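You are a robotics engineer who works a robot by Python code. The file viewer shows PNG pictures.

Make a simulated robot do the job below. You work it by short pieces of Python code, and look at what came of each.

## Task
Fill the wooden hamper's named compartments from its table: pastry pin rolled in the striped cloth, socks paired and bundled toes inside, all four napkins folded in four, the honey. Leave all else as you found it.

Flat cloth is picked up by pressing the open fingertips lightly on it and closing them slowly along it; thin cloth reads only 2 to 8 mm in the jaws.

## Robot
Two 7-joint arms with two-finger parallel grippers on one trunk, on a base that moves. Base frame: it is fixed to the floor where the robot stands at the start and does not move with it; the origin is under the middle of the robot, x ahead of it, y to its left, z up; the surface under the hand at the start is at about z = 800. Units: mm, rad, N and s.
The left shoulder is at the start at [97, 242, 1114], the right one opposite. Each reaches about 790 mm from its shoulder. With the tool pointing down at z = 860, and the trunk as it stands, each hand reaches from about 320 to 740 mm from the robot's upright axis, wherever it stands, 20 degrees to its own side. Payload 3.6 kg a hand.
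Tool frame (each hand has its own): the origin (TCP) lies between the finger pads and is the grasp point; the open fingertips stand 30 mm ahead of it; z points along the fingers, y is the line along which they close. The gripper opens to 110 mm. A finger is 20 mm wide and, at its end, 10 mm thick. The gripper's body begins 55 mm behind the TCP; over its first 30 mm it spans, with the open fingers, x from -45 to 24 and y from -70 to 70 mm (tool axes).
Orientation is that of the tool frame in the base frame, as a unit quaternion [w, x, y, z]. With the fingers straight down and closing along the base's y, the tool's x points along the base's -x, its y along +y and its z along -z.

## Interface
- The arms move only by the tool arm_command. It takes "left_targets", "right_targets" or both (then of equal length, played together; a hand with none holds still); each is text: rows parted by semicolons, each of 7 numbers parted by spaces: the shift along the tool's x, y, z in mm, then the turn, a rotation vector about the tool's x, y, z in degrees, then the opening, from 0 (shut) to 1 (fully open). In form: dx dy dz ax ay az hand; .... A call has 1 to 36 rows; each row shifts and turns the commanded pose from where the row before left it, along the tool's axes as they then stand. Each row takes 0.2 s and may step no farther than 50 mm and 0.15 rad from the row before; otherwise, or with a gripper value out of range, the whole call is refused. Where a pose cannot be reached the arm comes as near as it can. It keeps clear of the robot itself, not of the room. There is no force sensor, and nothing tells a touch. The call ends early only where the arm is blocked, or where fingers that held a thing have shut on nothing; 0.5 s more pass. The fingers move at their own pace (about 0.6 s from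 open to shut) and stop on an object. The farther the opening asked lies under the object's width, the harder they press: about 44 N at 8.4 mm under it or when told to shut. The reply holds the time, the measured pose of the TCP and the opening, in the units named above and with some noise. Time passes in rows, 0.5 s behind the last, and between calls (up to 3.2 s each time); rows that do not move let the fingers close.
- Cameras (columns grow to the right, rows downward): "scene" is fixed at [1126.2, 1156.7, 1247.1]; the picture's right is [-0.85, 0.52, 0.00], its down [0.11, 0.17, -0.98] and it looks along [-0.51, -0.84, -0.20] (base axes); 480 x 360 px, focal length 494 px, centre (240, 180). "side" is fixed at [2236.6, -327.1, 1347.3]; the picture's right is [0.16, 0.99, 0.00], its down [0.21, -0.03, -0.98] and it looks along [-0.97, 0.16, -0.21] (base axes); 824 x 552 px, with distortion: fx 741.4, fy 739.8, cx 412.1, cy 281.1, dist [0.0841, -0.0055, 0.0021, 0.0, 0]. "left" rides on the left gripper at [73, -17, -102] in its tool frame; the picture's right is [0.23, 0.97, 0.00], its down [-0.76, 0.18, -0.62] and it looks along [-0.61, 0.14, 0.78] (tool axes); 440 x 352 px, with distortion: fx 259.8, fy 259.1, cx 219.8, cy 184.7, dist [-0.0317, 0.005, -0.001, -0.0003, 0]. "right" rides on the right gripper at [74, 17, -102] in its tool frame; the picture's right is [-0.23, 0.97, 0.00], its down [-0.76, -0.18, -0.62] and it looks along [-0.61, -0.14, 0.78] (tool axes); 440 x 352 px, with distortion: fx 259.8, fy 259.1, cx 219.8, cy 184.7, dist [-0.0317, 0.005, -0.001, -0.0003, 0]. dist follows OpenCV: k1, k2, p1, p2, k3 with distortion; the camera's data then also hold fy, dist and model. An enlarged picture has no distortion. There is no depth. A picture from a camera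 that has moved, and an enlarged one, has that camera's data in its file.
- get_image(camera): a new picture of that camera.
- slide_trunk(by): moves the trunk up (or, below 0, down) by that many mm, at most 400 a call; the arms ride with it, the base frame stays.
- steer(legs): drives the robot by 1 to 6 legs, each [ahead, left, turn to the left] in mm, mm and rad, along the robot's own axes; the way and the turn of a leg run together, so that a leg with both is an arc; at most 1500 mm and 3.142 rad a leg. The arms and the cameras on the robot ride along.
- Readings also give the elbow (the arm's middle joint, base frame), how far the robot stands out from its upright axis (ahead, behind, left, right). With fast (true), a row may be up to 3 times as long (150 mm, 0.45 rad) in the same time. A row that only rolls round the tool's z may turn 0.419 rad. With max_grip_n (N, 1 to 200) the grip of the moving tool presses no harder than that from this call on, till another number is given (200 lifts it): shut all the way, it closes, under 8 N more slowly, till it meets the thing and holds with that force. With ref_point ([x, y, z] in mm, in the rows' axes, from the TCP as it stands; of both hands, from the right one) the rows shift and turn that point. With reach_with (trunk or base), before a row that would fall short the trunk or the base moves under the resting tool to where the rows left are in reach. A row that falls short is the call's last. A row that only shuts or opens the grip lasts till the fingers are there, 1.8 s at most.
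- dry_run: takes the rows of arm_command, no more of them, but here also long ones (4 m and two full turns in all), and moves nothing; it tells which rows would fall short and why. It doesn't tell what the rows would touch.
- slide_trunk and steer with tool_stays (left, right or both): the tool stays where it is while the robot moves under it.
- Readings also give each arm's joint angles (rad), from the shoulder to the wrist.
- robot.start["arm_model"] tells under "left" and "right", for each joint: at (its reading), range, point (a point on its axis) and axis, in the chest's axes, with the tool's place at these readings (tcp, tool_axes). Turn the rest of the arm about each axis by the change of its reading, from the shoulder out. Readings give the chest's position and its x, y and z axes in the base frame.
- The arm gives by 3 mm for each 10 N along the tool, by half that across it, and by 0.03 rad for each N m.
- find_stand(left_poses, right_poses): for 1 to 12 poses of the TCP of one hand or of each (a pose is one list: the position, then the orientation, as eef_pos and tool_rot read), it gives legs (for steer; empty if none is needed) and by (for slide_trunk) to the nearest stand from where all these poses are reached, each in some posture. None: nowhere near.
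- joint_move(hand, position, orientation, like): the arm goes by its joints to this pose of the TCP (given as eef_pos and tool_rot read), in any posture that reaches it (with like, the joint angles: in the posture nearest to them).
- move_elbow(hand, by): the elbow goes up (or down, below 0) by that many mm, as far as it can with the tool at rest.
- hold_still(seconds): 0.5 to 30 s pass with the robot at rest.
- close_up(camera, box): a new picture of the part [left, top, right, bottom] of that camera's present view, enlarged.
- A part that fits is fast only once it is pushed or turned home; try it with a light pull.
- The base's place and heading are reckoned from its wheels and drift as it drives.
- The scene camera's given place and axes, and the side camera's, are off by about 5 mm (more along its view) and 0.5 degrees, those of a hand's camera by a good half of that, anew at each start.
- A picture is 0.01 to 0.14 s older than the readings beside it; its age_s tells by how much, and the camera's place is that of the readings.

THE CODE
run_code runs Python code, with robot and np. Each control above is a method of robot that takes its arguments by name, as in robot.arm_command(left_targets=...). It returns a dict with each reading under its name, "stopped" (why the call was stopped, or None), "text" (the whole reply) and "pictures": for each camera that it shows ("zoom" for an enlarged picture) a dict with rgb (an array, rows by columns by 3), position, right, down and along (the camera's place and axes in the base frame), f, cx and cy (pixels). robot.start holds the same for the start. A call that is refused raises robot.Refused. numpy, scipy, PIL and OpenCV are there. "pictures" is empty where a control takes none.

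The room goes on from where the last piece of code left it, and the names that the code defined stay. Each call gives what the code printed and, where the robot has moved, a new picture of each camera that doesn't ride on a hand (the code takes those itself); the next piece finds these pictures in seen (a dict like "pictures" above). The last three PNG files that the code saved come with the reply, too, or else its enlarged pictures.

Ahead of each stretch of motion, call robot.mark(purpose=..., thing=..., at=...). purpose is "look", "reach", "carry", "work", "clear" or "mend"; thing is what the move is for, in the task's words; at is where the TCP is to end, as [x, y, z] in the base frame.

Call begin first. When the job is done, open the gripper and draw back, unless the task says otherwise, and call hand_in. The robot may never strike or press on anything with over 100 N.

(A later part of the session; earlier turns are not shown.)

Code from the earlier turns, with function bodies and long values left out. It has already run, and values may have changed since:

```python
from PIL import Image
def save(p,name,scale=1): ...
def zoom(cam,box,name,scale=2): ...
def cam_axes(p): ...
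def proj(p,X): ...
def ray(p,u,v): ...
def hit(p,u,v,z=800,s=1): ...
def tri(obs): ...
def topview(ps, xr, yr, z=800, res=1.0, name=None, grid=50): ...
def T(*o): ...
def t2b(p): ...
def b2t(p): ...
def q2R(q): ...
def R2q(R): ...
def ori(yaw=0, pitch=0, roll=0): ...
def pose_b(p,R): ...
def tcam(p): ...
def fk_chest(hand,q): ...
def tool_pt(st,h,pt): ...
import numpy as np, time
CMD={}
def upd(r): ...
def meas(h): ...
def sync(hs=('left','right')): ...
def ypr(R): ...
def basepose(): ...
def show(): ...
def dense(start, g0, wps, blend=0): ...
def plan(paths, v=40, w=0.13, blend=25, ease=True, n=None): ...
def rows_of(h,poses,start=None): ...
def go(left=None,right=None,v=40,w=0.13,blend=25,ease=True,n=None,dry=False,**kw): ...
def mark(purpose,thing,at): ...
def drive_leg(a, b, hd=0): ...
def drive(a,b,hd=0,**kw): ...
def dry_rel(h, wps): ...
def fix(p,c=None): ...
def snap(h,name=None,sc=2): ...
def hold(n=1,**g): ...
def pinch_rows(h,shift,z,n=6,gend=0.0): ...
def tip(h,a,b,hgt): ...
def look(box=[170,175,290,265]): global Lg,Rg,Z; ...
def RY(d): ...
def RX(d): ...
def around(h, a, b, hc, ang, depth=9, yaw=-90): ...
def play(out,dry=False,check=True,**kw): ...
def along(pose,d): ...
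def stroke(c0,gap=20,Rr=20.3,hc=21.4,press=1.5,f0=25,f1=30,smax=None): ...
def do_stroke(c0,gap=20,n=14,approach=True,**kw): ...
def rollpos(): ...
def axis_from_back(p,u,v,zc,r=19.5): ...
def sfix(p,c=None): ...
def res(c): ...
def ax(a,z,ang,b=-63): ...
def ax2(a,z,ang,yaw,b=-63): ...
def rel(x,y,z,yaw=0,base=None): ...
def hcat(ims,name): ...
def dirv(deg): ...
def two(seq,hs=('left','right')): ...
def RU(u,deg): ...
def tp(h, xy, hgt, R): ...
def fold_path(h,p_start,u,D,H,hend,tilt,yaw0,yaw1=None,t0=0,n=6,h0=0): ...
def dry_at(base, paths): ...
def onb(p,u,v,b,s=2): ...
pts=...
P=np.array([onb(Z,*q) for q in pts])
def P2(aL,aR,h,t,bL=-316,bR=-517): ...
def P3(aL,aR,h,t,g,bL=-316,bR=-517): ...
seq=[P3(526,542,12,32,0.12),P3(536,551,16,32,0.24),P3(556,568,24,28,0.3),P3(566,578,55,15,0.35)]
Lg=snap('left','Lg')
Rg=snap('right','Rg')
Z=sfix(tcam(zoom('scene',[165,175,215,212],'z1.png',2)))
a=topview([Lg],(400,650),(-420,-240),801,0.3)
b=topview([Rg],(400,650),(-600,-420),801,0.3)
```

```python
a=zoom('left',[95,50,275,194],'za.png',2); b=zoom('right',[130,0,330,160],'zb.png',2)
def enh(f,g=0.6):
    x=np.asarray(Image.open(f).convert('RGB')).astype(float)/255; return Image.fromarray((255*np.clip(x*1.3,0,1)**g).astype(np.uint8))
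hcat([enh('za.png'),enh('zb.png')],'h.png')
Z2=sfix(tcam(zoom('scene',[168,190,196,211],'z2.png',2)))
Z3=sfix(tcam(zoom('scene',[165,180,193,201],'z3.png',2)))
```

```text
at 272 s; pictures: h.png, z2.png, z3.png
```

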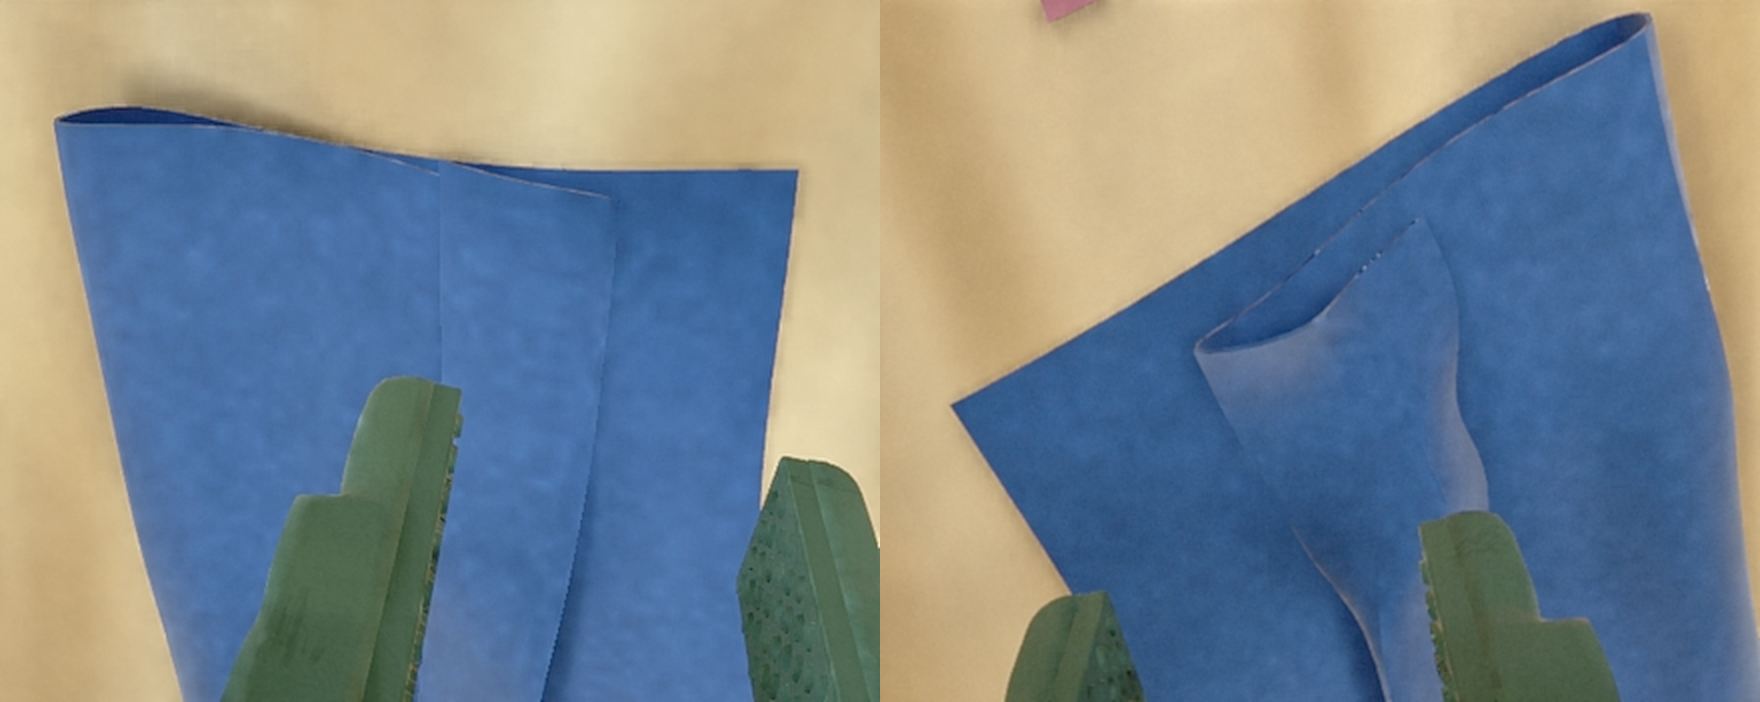

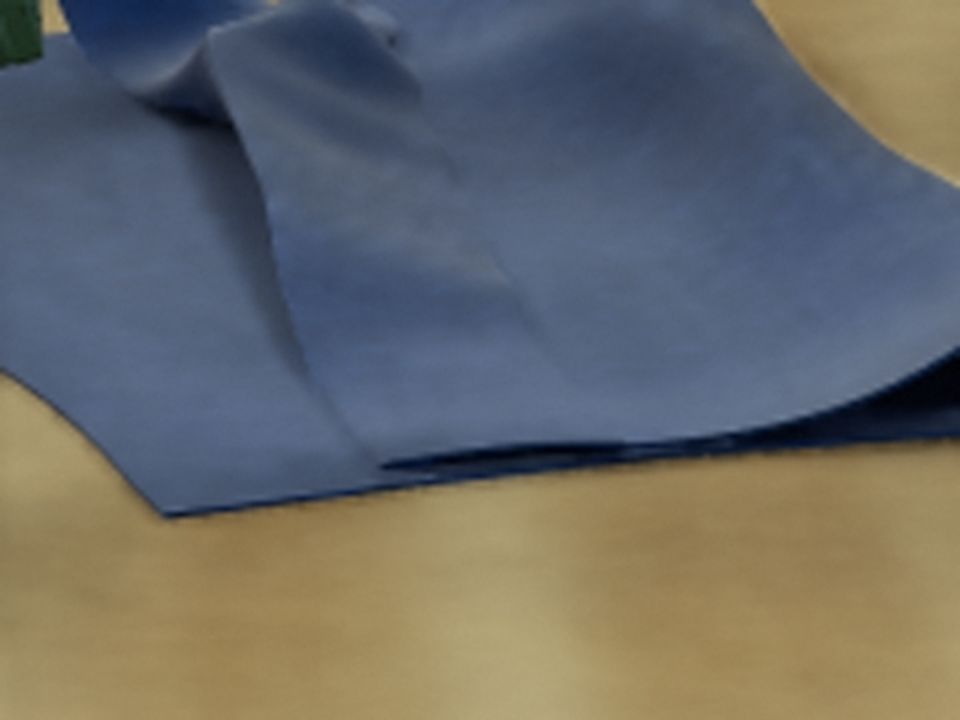

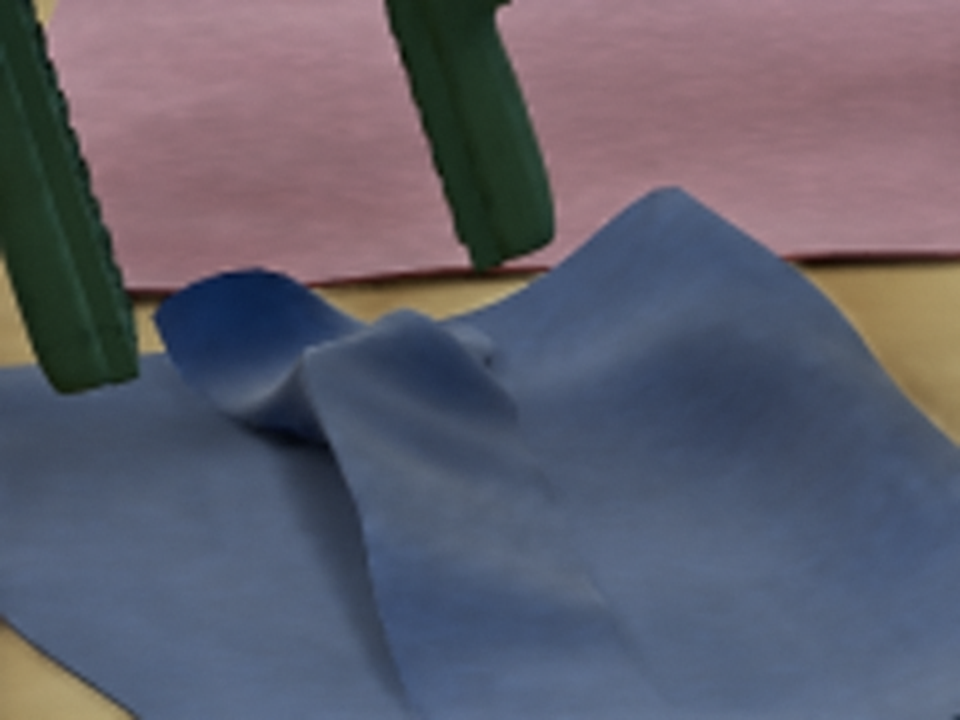

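```python
za=fix(dict(tcam(a),tool=meas('left'),hand='left')); 
zb=fix(dict(tcam(b),tool=meas('right'),hand='right'))
print('left hem',[np.round(hit(za,u,v,803,2),1) for u,v in [(440,160),(610,197),(798,170),(57,122),(441,380),(600,380)]])
print('right',[np.round(hit(zb,u-880,v,z,2),1) for u,v,z in [(1417,218,803),(1197,350,812),(952,405,801),(1648,15,812),(1455,330,804),(1460,410,804),(1485,480,812),(1295,528,812),(1380,650,815)]])
c=zoom('right',[130,90,330,250],'zb.png',2); zc=fix(dict(tcam(c),tool=meas('right'),hand='right'))
enh('zb.png').save('e1.png')
for b_ in (-440,-460,-480,-500):
    print(b_,np.round(onb(Z3,405,312,b_),1),np.round(onb(Z3,305,352,b_),1),np.round(onb(Z3,490,365,b_),1))
print(zb['position'],za['position'])
t=topview([zb,zc],(470,630),(-570,-400),810,0.2,grid=10); t.save('t.png'); enh('t.png').save('e2.png')
Z4=sfix(tcam(zoom('scene',[168,183,188,198],'z3.png',2))); enh('z3.png',0.8).save('e3.png')
```

```text
left hem [array([ 522.3, -301. ,  803. ]), array([ 548.9, -299.3,  803. ]), array([ 574.6, -288.4,  803. ]), array([ 457.8, -312.1,  803. ]), array([ 526.4, -336.2,  803. ]), array([ 552.9, -327.9,  803. ])]
right [array([ 533.1, -543.4,  803. ]), array([ 572.1, -538.6,  812. ]), array([ 608.9, -540.3,  801. ]), array([ 499., -560.,  812.]), array([ 530.3, -526. ,  804. ]), array([ 531.6, -513.2,  804. ]), array([ 532.1, -503.6,  812. ]), array([ 565. , -507.3,  812. ]), array([ 556.7, -481.7,  815. ])]
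-440 [ 550.1 -440.   828.7] [ 562.6 -440.   824.2] [ 539.9 -440.   821.4]
-460 [ 548.9 -460.   824.3] [ 561.5 -460.   819.8] [ 538.5 -460.   817. ]
-480 [ 547.7 -480.   820. ] [ 560.4 -480.   815.5] [ 537.2 -480.   812.7]
-500 [ 546.5 -500.   815.7] [ 559.3 -500.   811.1] [ 535.9 -500.   808.3]
[ 592.65216621 -583.29275935  981.06978545] [ 586.15781008 -238.8190882   985.77177442]
at 272 s; pictures: e2.png, z3.png, e3.png
```

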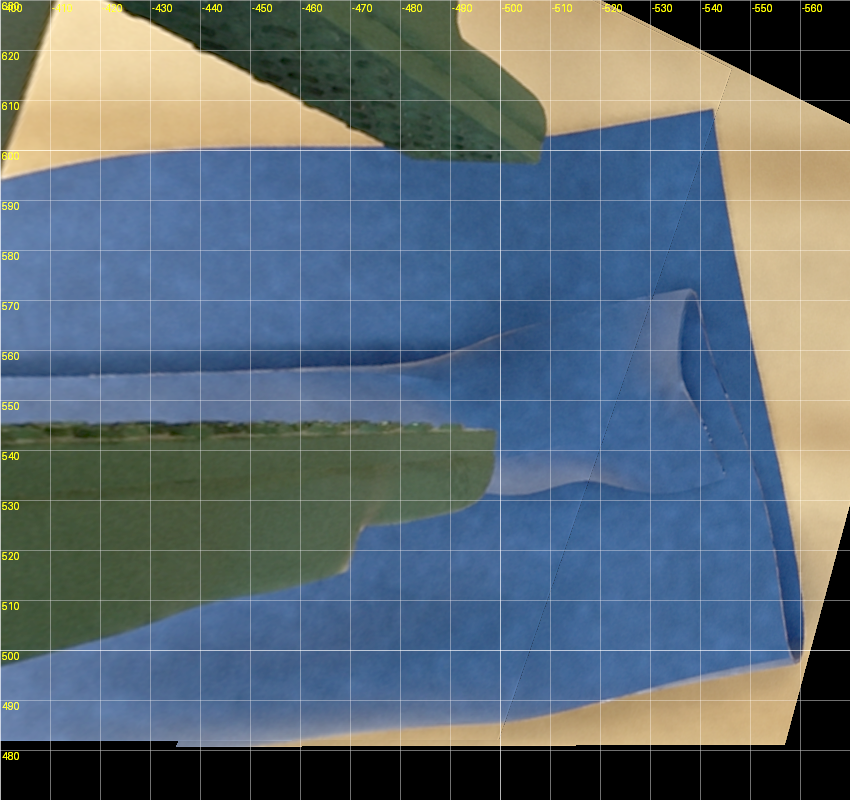

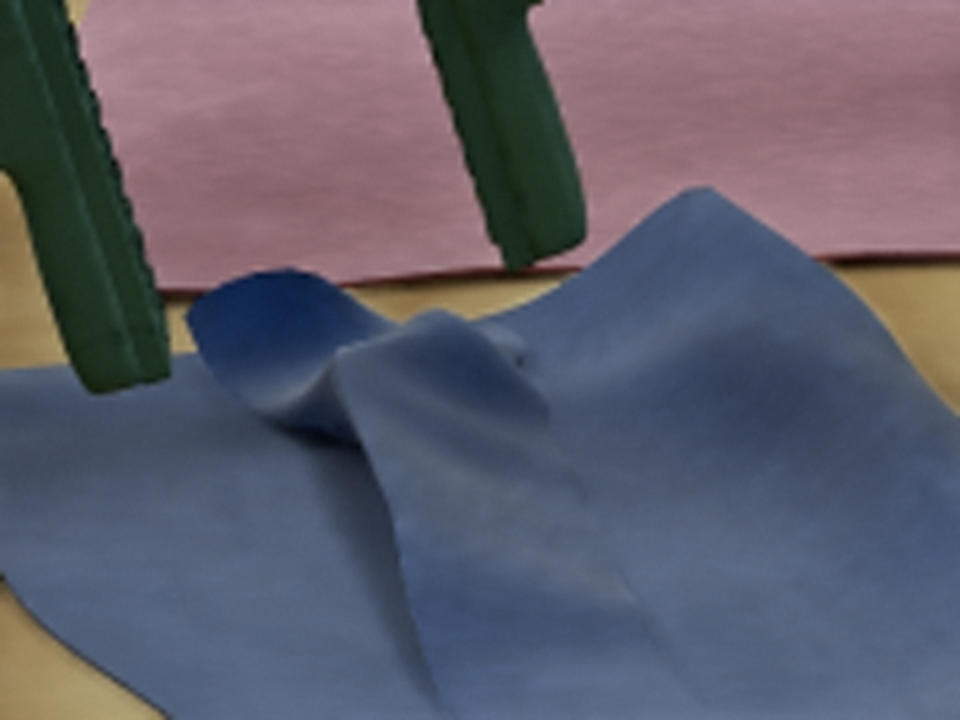

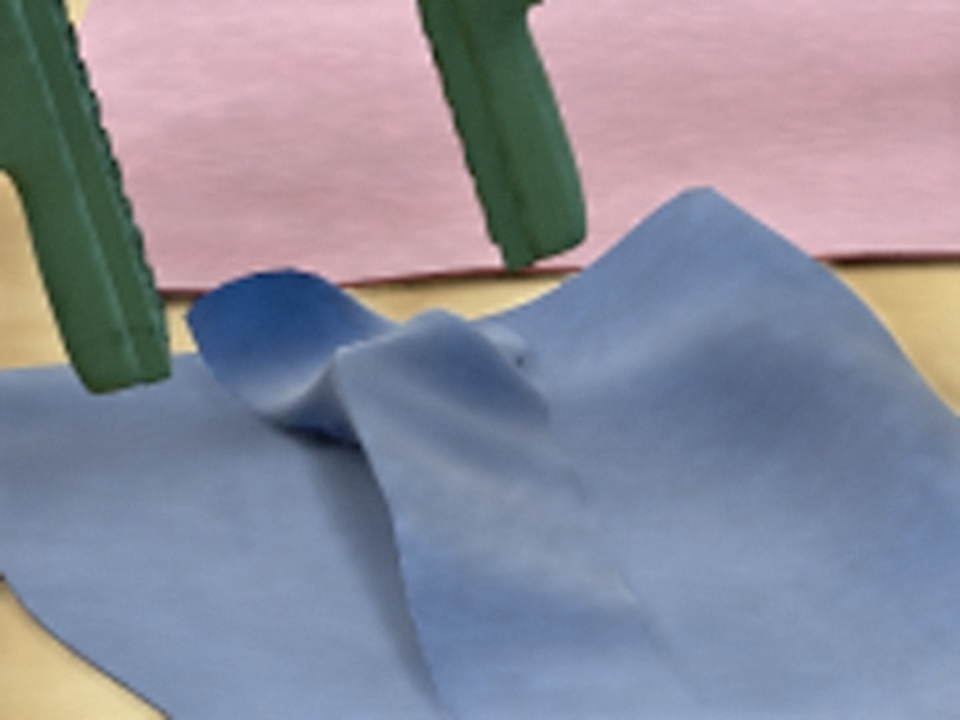

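```python
def sweep(h,p_in,u,yaw,ws,hpin=-1.0,dh=2.5):
    # the inner face of the pinning finger stays at p_in; the other finger goes along u, dh higher
    out=[]
    for w in ws:
        t=np.degrees(np.arctan2(dh,w+10)); R=RU(u,-t)*ori(yaw)
        c=np.array(p_in)+u*w/2
        p,_=tp(h,c,hpin+(w/2+8)*np.sin(np.radians(t)),R); out.append((p,R,w/110))
    return out
u=dirv(5)
S=sweep('right',(513,-494),u,95,[5,10,18,28,38,48,58,68,78,86])
mark('mend','blue napkin',S[0][0])
p,R,g=S[0]
go(right=[(p+[8,-2,30],R,0.1),(p+[0,0,10],R,g),(p,R,g)],v=30,blend=6)
show()
Rg=snap('right','Rg'); Z=sfix(tcam(zoom('scene',[165,175,215,212],'z0.png',2)))
play({'right':S[1:]})
show()
Lg=snap('left','Lg'); Rg2=snap('right','Rg2')
Z=sfix(tcam(zoom('scene',[160,175,210,212],'z1.png',2)))
hcat([enh('Rg.png'),enh('Rg2.png')],'h.png')
hcat([Image.open('z0.png'),Image.open('z1.png')],'h2.png')
```

```text
left [ 574.4 -315.9  884.1] [-92.    0.5 -15.1] w 38.1 err [0.6 0.1 0.6] 0.2 q [ 1.58  0.35 -1.38  1.34  2.37 -2.24  0.18] elb [ 433.  -98. 1055.]
right [ 510.3 -494.7  833.3] [94.7  0.1 -9.5] w 5.4 err [-0.3 -0.5  2. ] 0.3 q [ 1.48  0.48 -1.52  1.94 -2.62  1.88  2.35] elb [ 421. -781. 1026.]
t 273.9 base [ 4.34320e+01 -4.27923e+02  1.10000e-02] chest [ 121. -424. 1117.] stopped None
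left [ 574.3 -315.8  884. ] [-92.    0.5 -15.1] w 38.1 err [0.5 0.2 0.5] 0.2 q [ 1.58  0.35 -1.38  1.34  2.37 -2.24  0.18] elb [ 433.  -98. 1055.]
right [ 553.8 -490.8  833.5] [95.  -0.1 -1.1] w 86.4 err [-1.2 -0.4  2.2] 0.4 q [ 1.52  0.39 -1.49  1.64 -2.45  1.89  2.13] elb [ 433. -755. 1034.]
t 275.9 base [ 4.34320e+01 -4.27923e+02  1.10000e-02] chest [ 121. -424. 1117.] stopped None
at 276 s; pictures: scene, side, z1.png, h.png, h2.png
```

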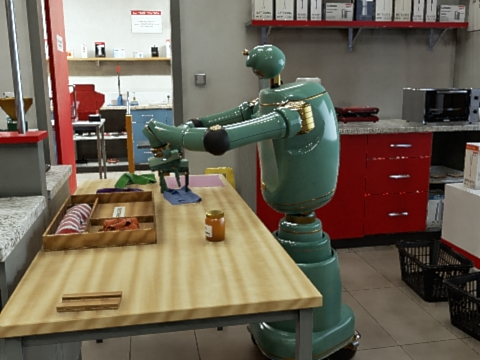

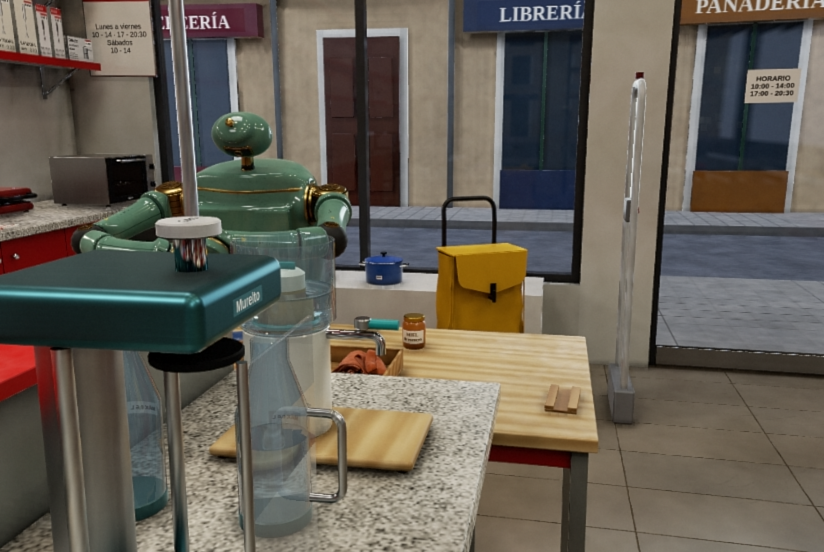

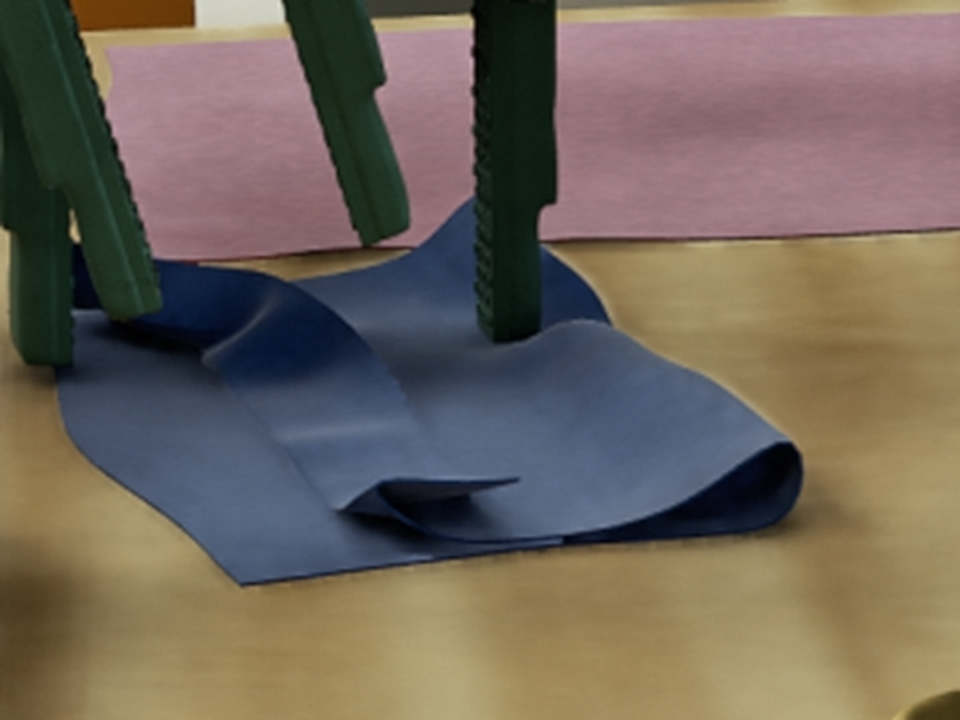

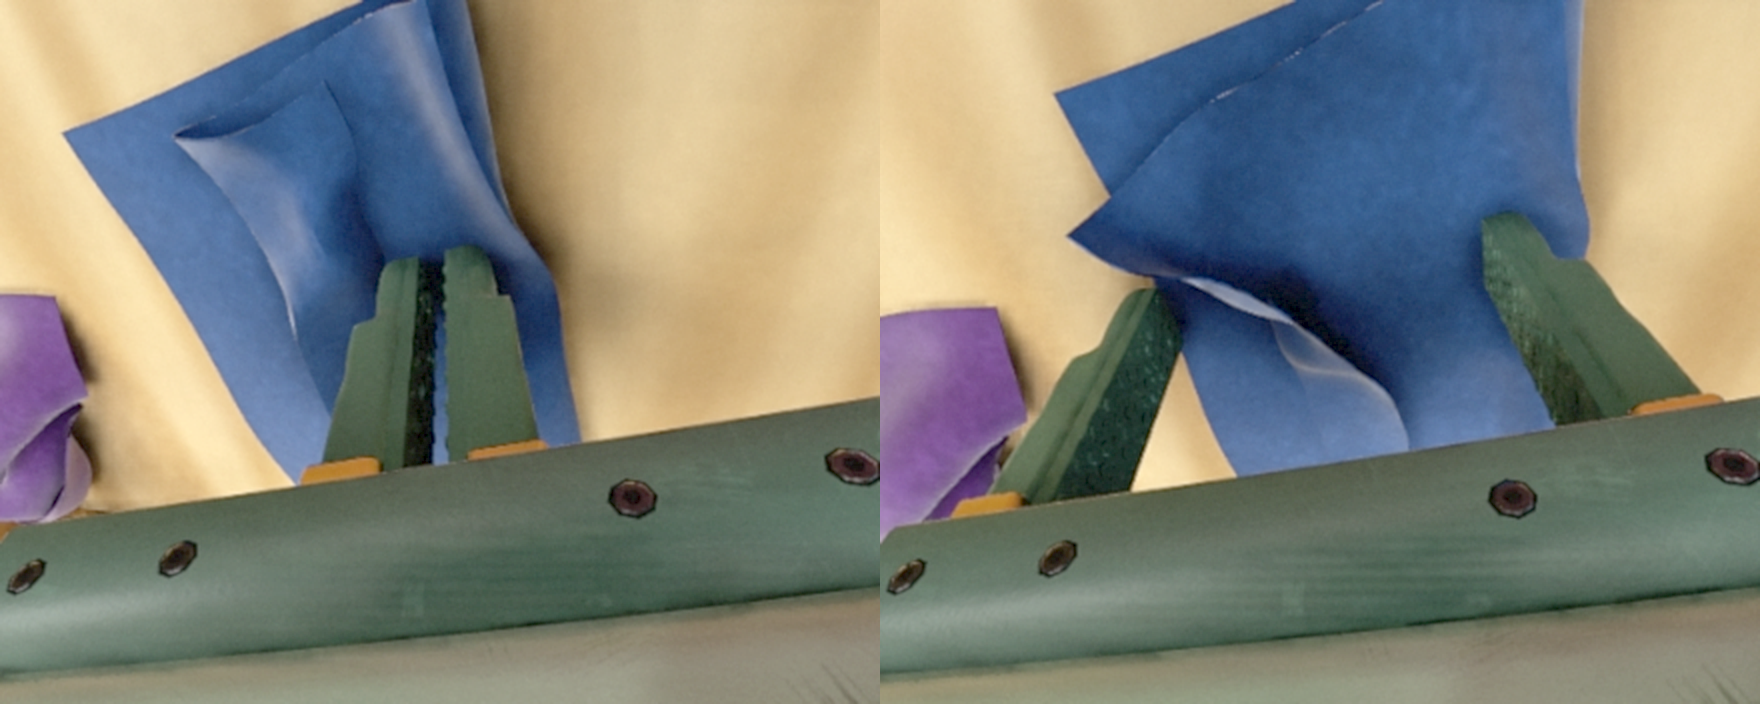

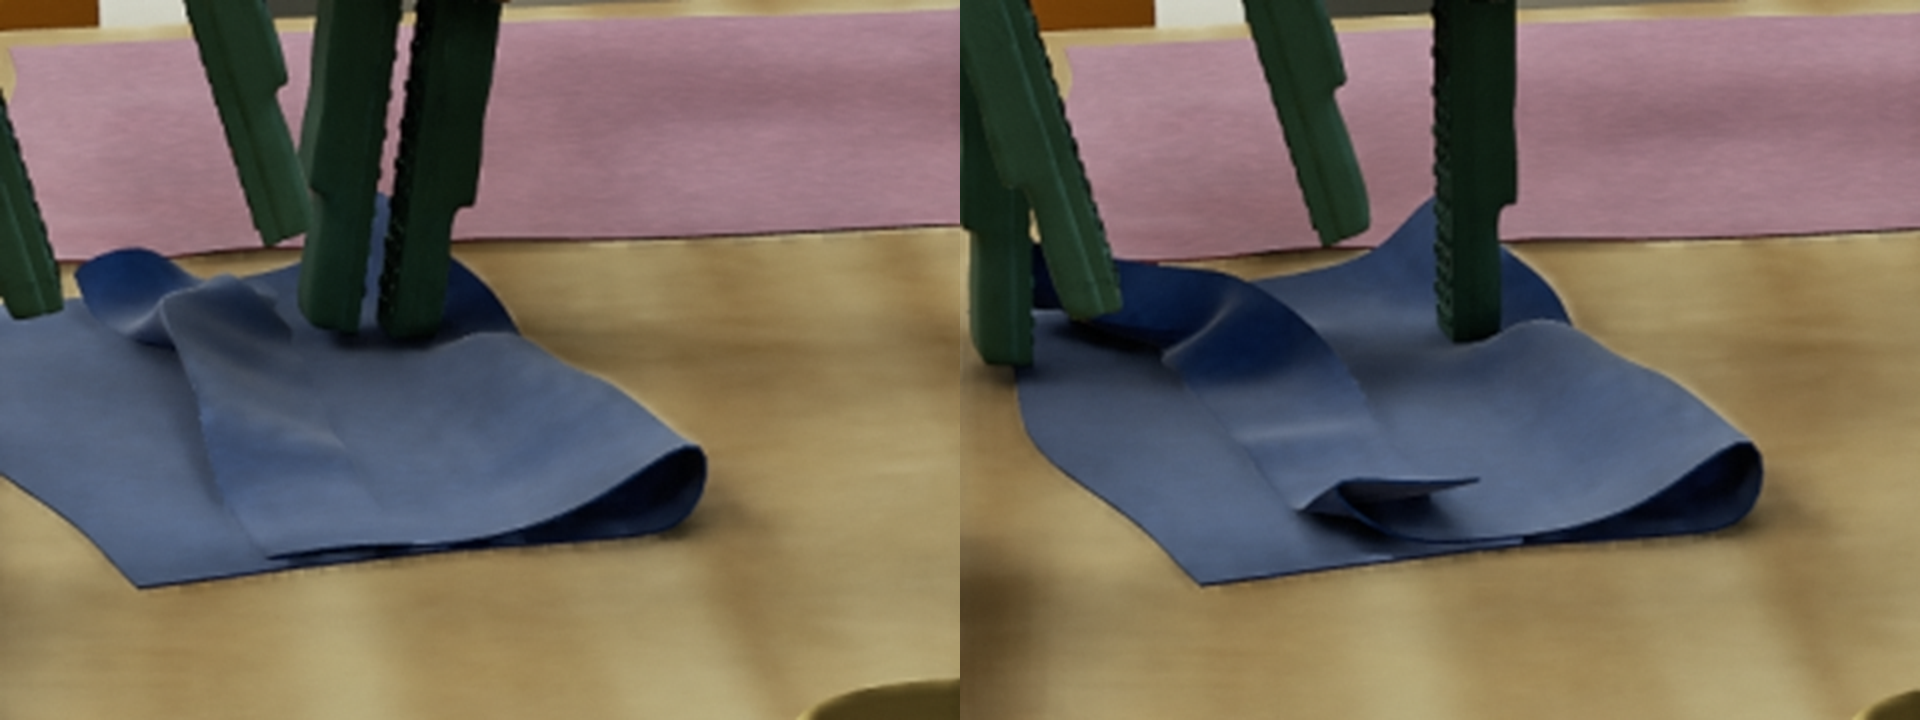

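```python
Lg=snap('left','Lg'); Rg2=snap('right','Rg2')
Z=sfix(tcam(zoom('scene',[160,175,210,212],'z1.png',2)))
hcat([enh('Lg.png'),enh('Rg2.png')],'h.png')
a=topview([Lg],(430,650),(-440,-260),808,0.3); b=topview([Rg2],(430,650),(-600,-420),808,0.3)
hcat([a,b],'tv.png'); enh('tv.png').save('tv2.png'); enh('z1.png',0.8).save('e1.png')
```

```text
at 276 s; pictures: tv.png, tv2.png, e1.png
```

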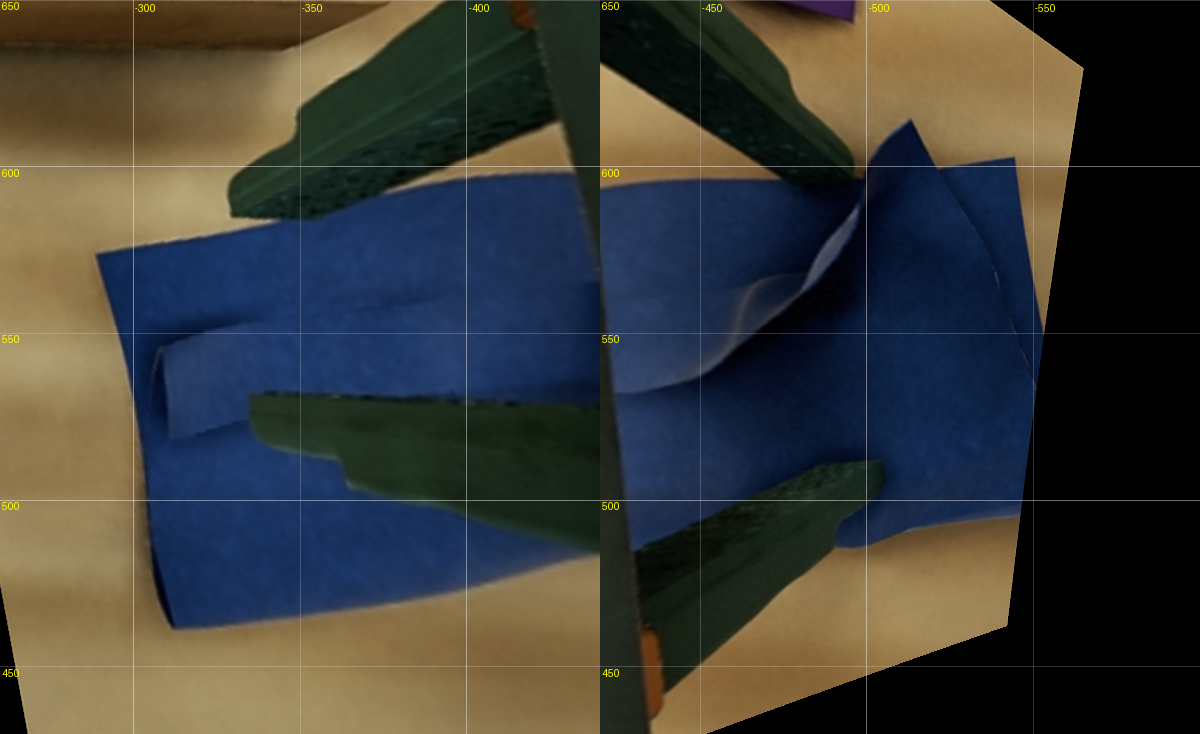

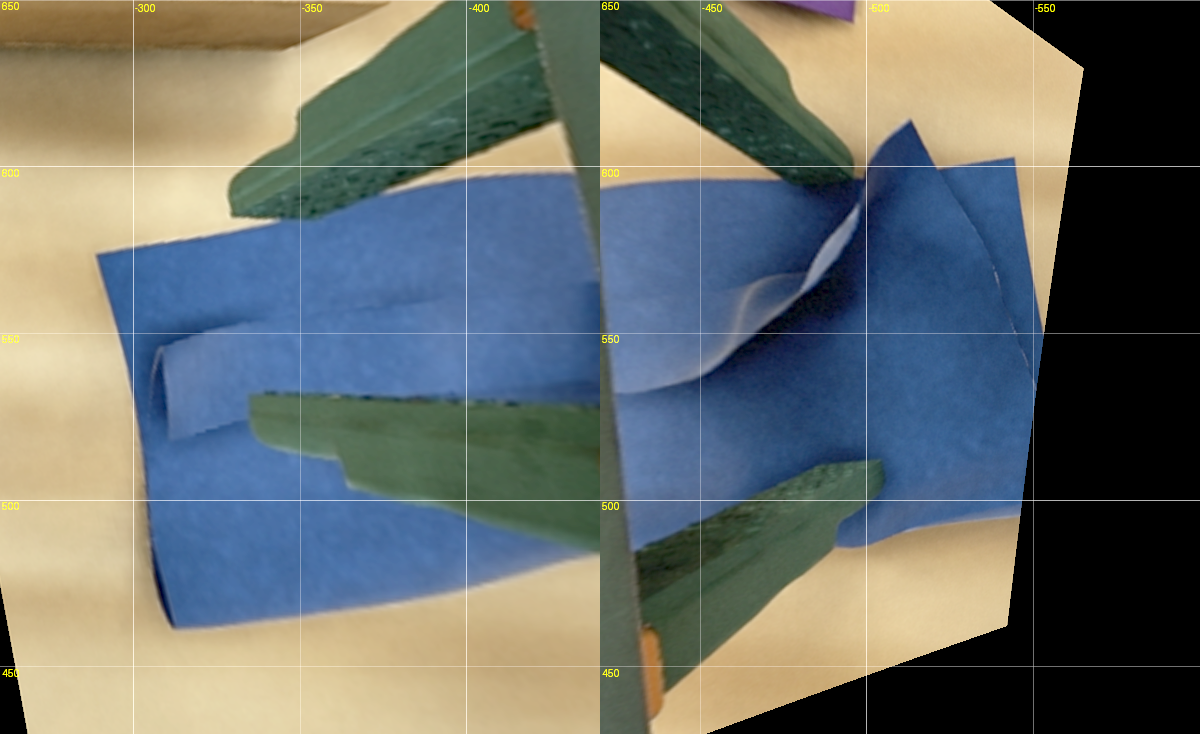

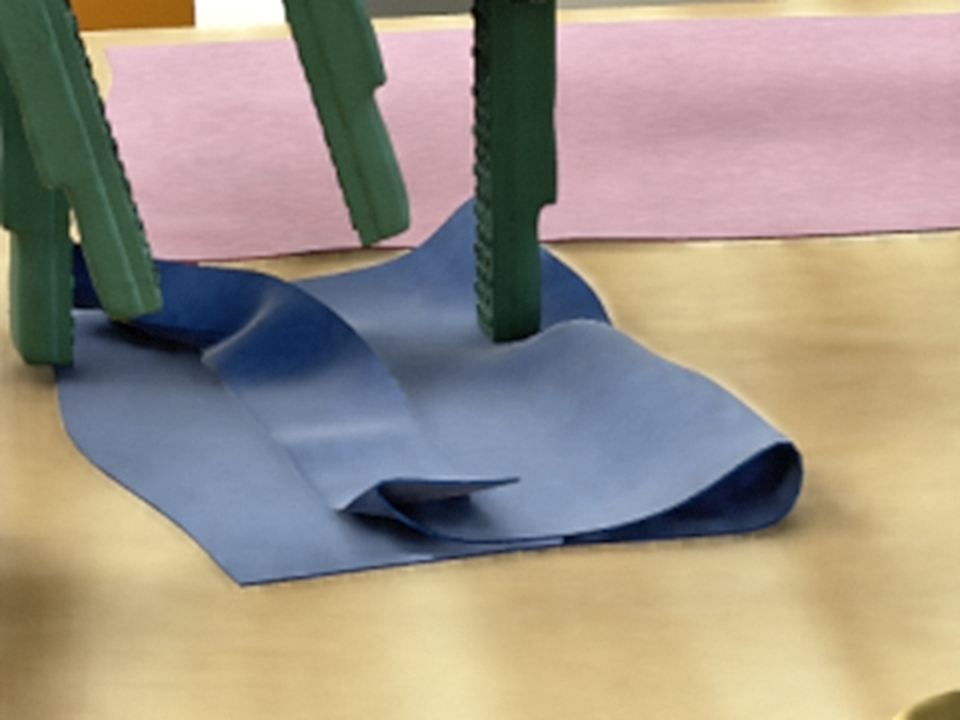

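```python
u=dirv(8)
S=sweep('left',(500,-326),u,-82,[5,10,18,28,38,48,56,62],dh=2.0)
mark('mend','blue napkin',S[0][0])
p,R,g=S[0]
go(left=[(p+[8,2,32],R,0.1),(p+[0,0,12],R,g),(p,R,g)],v=30,blend=6)
show()
Z=sfix(tcam(zoom('scene',[160,175,210,212],'z0.png',2)))
play({'left':S[1:]})
show()
Lg=snap('left','Lg'); Rg=snap('right','Rg')
Z=sfix(tcam(zoom('scene',[160,175,210,212],'z1.png',2)))
hcat([enh('Lg.png'),enh('Rg.png')],'h.png')
hcat([Image.open('z0.png'),Image.open('z1.png')],'h2.png')
```

```text
left [ 498.  -326.6  832.1] [-82.    0.    8.1] w 5.7 err [-0.5 -0.4  2.5] 0.5 q [ 1.43  0.52 -1.47  1.98  1.76 -1.98  0.64] elb [ 403.  -49. 1014.]
right [ 553.9 -490.7  833.6] [95.  -0.1 -1.2] w 86.4 err [-1.1 -0.4  2.3] 0.3 q [ 1.52  0.39 -1.49  1.64 -2.45  1.89  2.13] elb [ 433. -755. 1034.]
t 277.8 base [ 4.34320e+01 -4.27923e+02  1.10000e-02] chest [ 120. -424. 1117.] stopped None
left [ 529.  -322.5  831.5] [-81.7  -0.1   1.5] w 61.8 err [-0.9 -0.7  1.9] 0.3 q [ 1.44  0.49 -1.42  1.79  1.88 -1.97  0.48] elb [ 409.  -58. 1017.]
right [ 554.  -490.7  833.6] [95.  -0.1 -1.2] w 86.4 err [-1.1 -0.4  2.3] 0.3 q [ 1.52  0.39 -1.49  1.64 -2.45  1.89  2.13] elb [ 433. -755. 1034.]
t 279.8 base [ 4.34320e+01 -4.27923e+02  1.10000e-02] chest [ 121. -424. 1117.] stopped None
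at 280 s; pictures: scene, side, z1.png, h.png, h2.png
```

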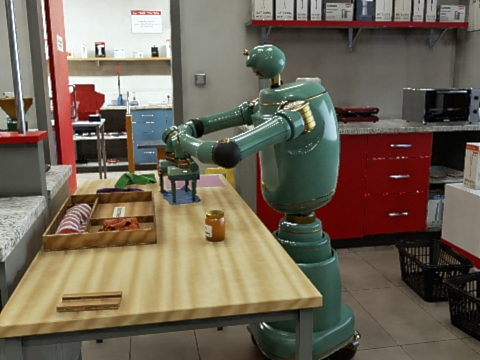

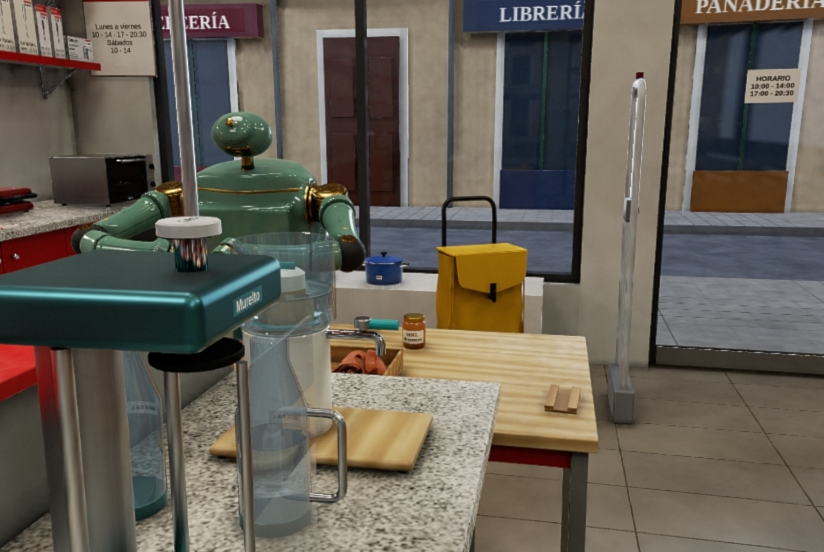

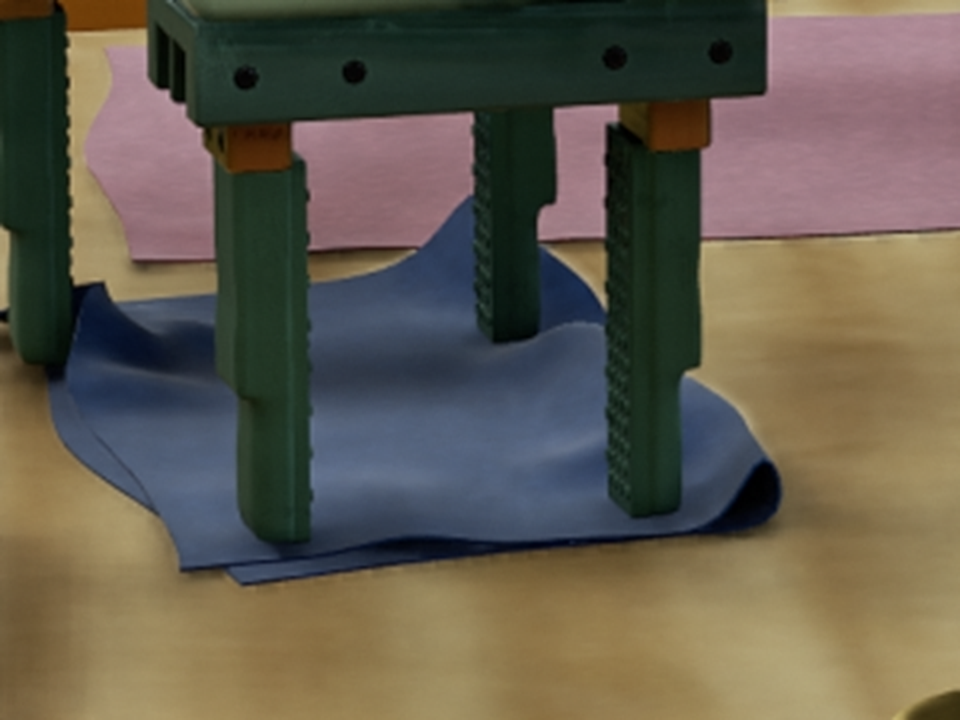

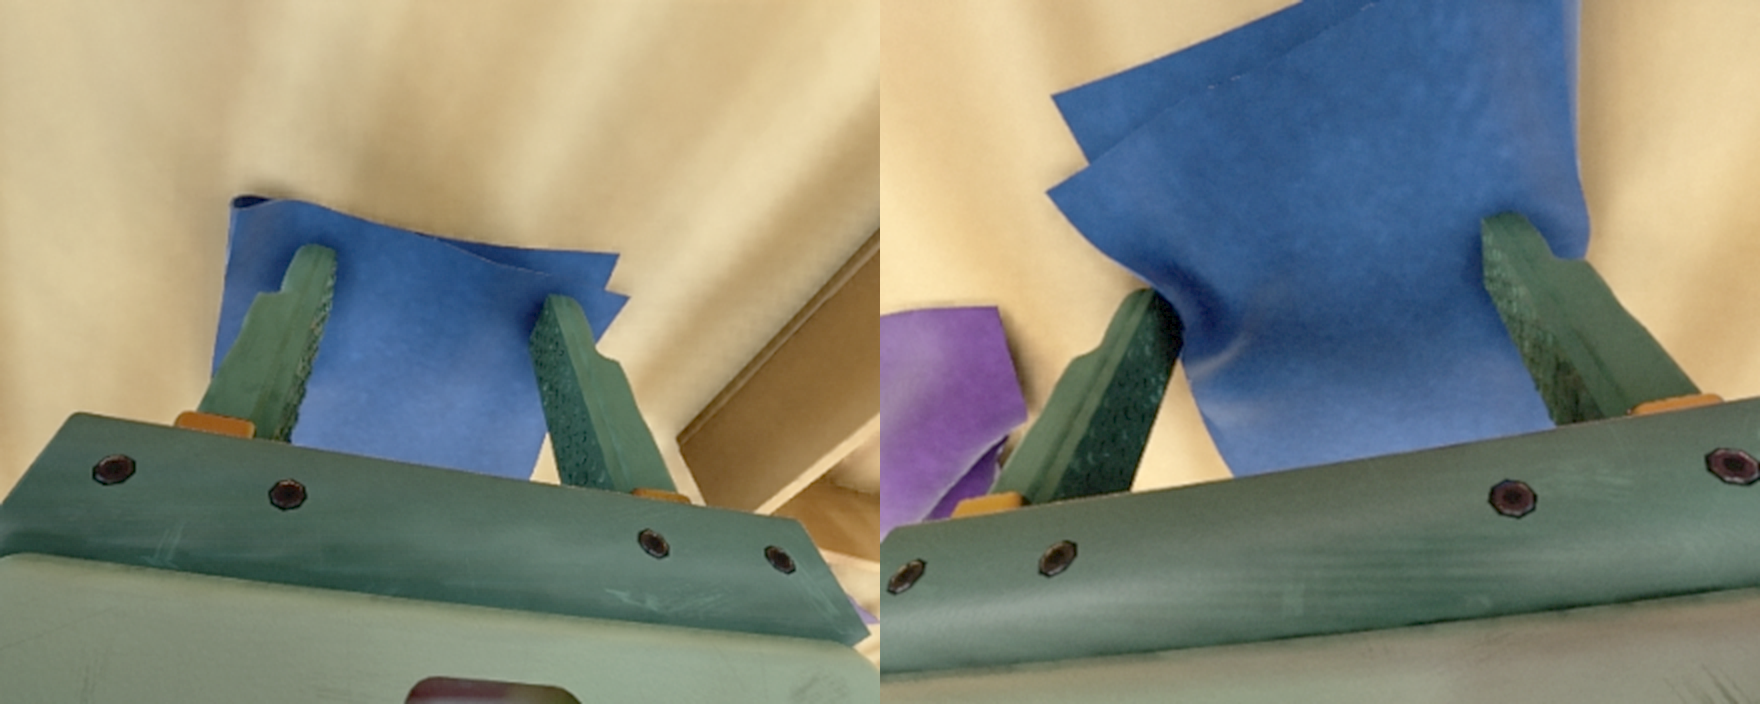

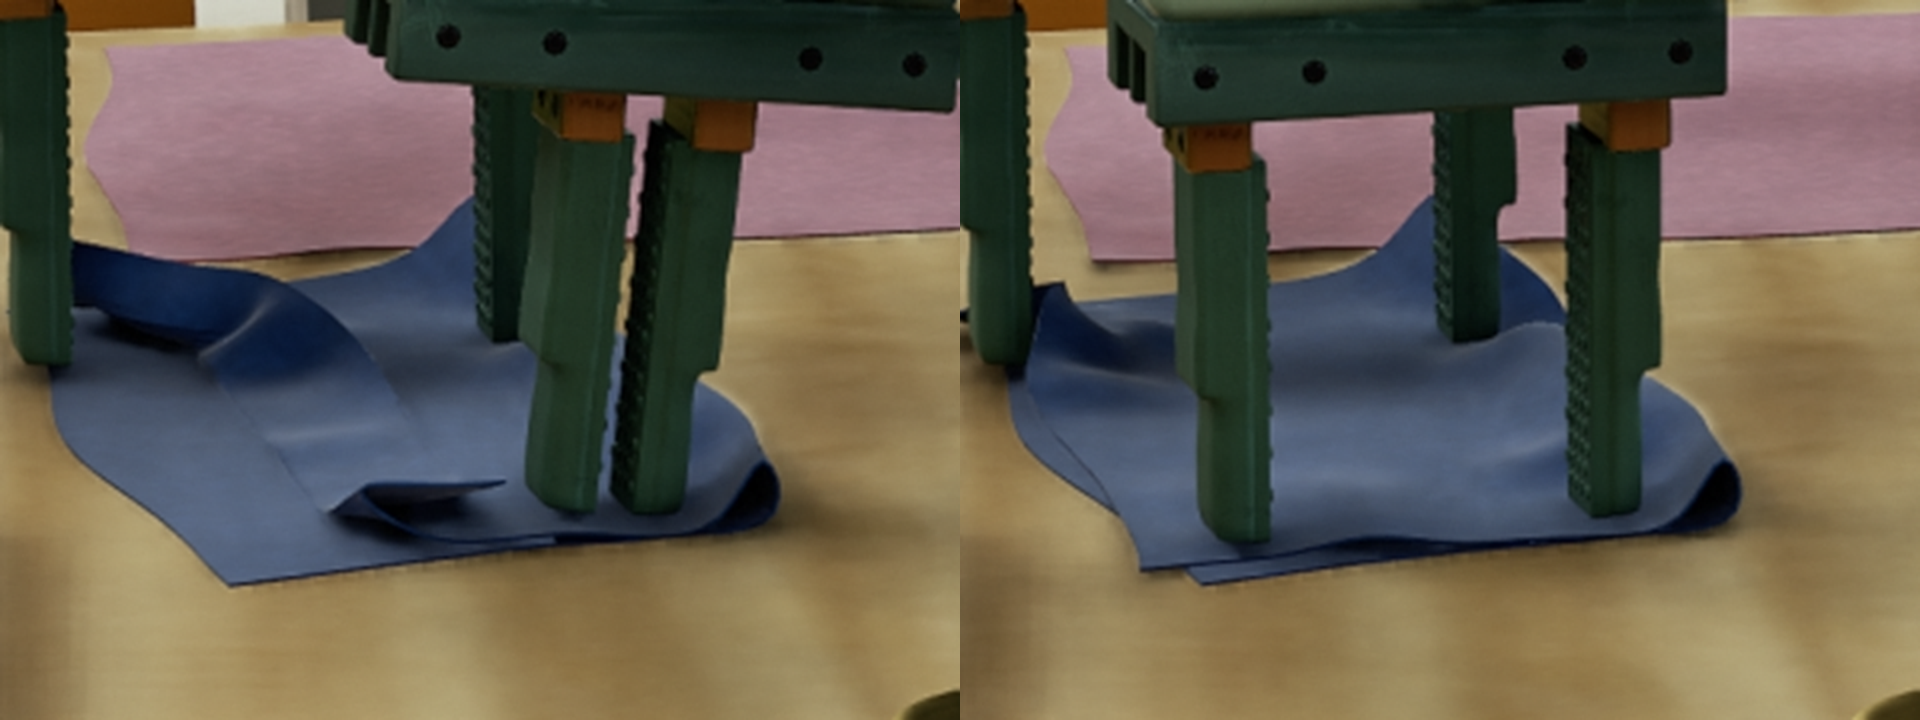

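```python
mark('reach','blue napkin',[535,-426,860])
pl,Rl=CMD['left']; pr,Rr=CMD['right']
go(left=[(pl+[0,0,32],Rl,0.56),(tip('left',535,-424,42),ori(7),0.44)],right=[(pr+[0,0,35],Rr,0.78),([560,-690,950],ori(90),0.5)],v=40,blend=15)
show()
Lg=snap('left','Lg'); Rg=snap('right','Rg')
Z=sfix(tcam(zoom('scene',[155,175,215,220],'z1.png',2)))
a=topview([Lg],(430,650),(-600,-260),803,0.4); a.save('tv.png'); enh('tv.png').save('tv2.png')
hcat([enh('Lg.png'),enh('Rg.png')],'h.png')
Image.open('z1.png').save('e1.png')
```

```text
left [ 535.8 -423.9  871.9] [ 7.1 -0.   0.1] w 49.4 err [0.8 0.1 0.4] 0.2 q [ 1.71  0.18 -1.64  1.56  2.06 -1.8   2.05] elb [ 447. -150. 1088.]
right [ 559.7 -690.1  949.1] [90.2  0.1  0.1] w 54.3 err [-0.3 -0.1 -0.9] 0.3 q [ 1.75  0.92 -1.44  1.8  -2.26  2.06  1.76] elb [ 356. -895. 1110.]
t 283.4 base [ 4.34320e+01 -4.27923e+02  1.10000e-02] chest [ 121. -424. 1118.] stopped None
at 283 s; pictures: scene, side, tv2.png, h.png, e1.png
```

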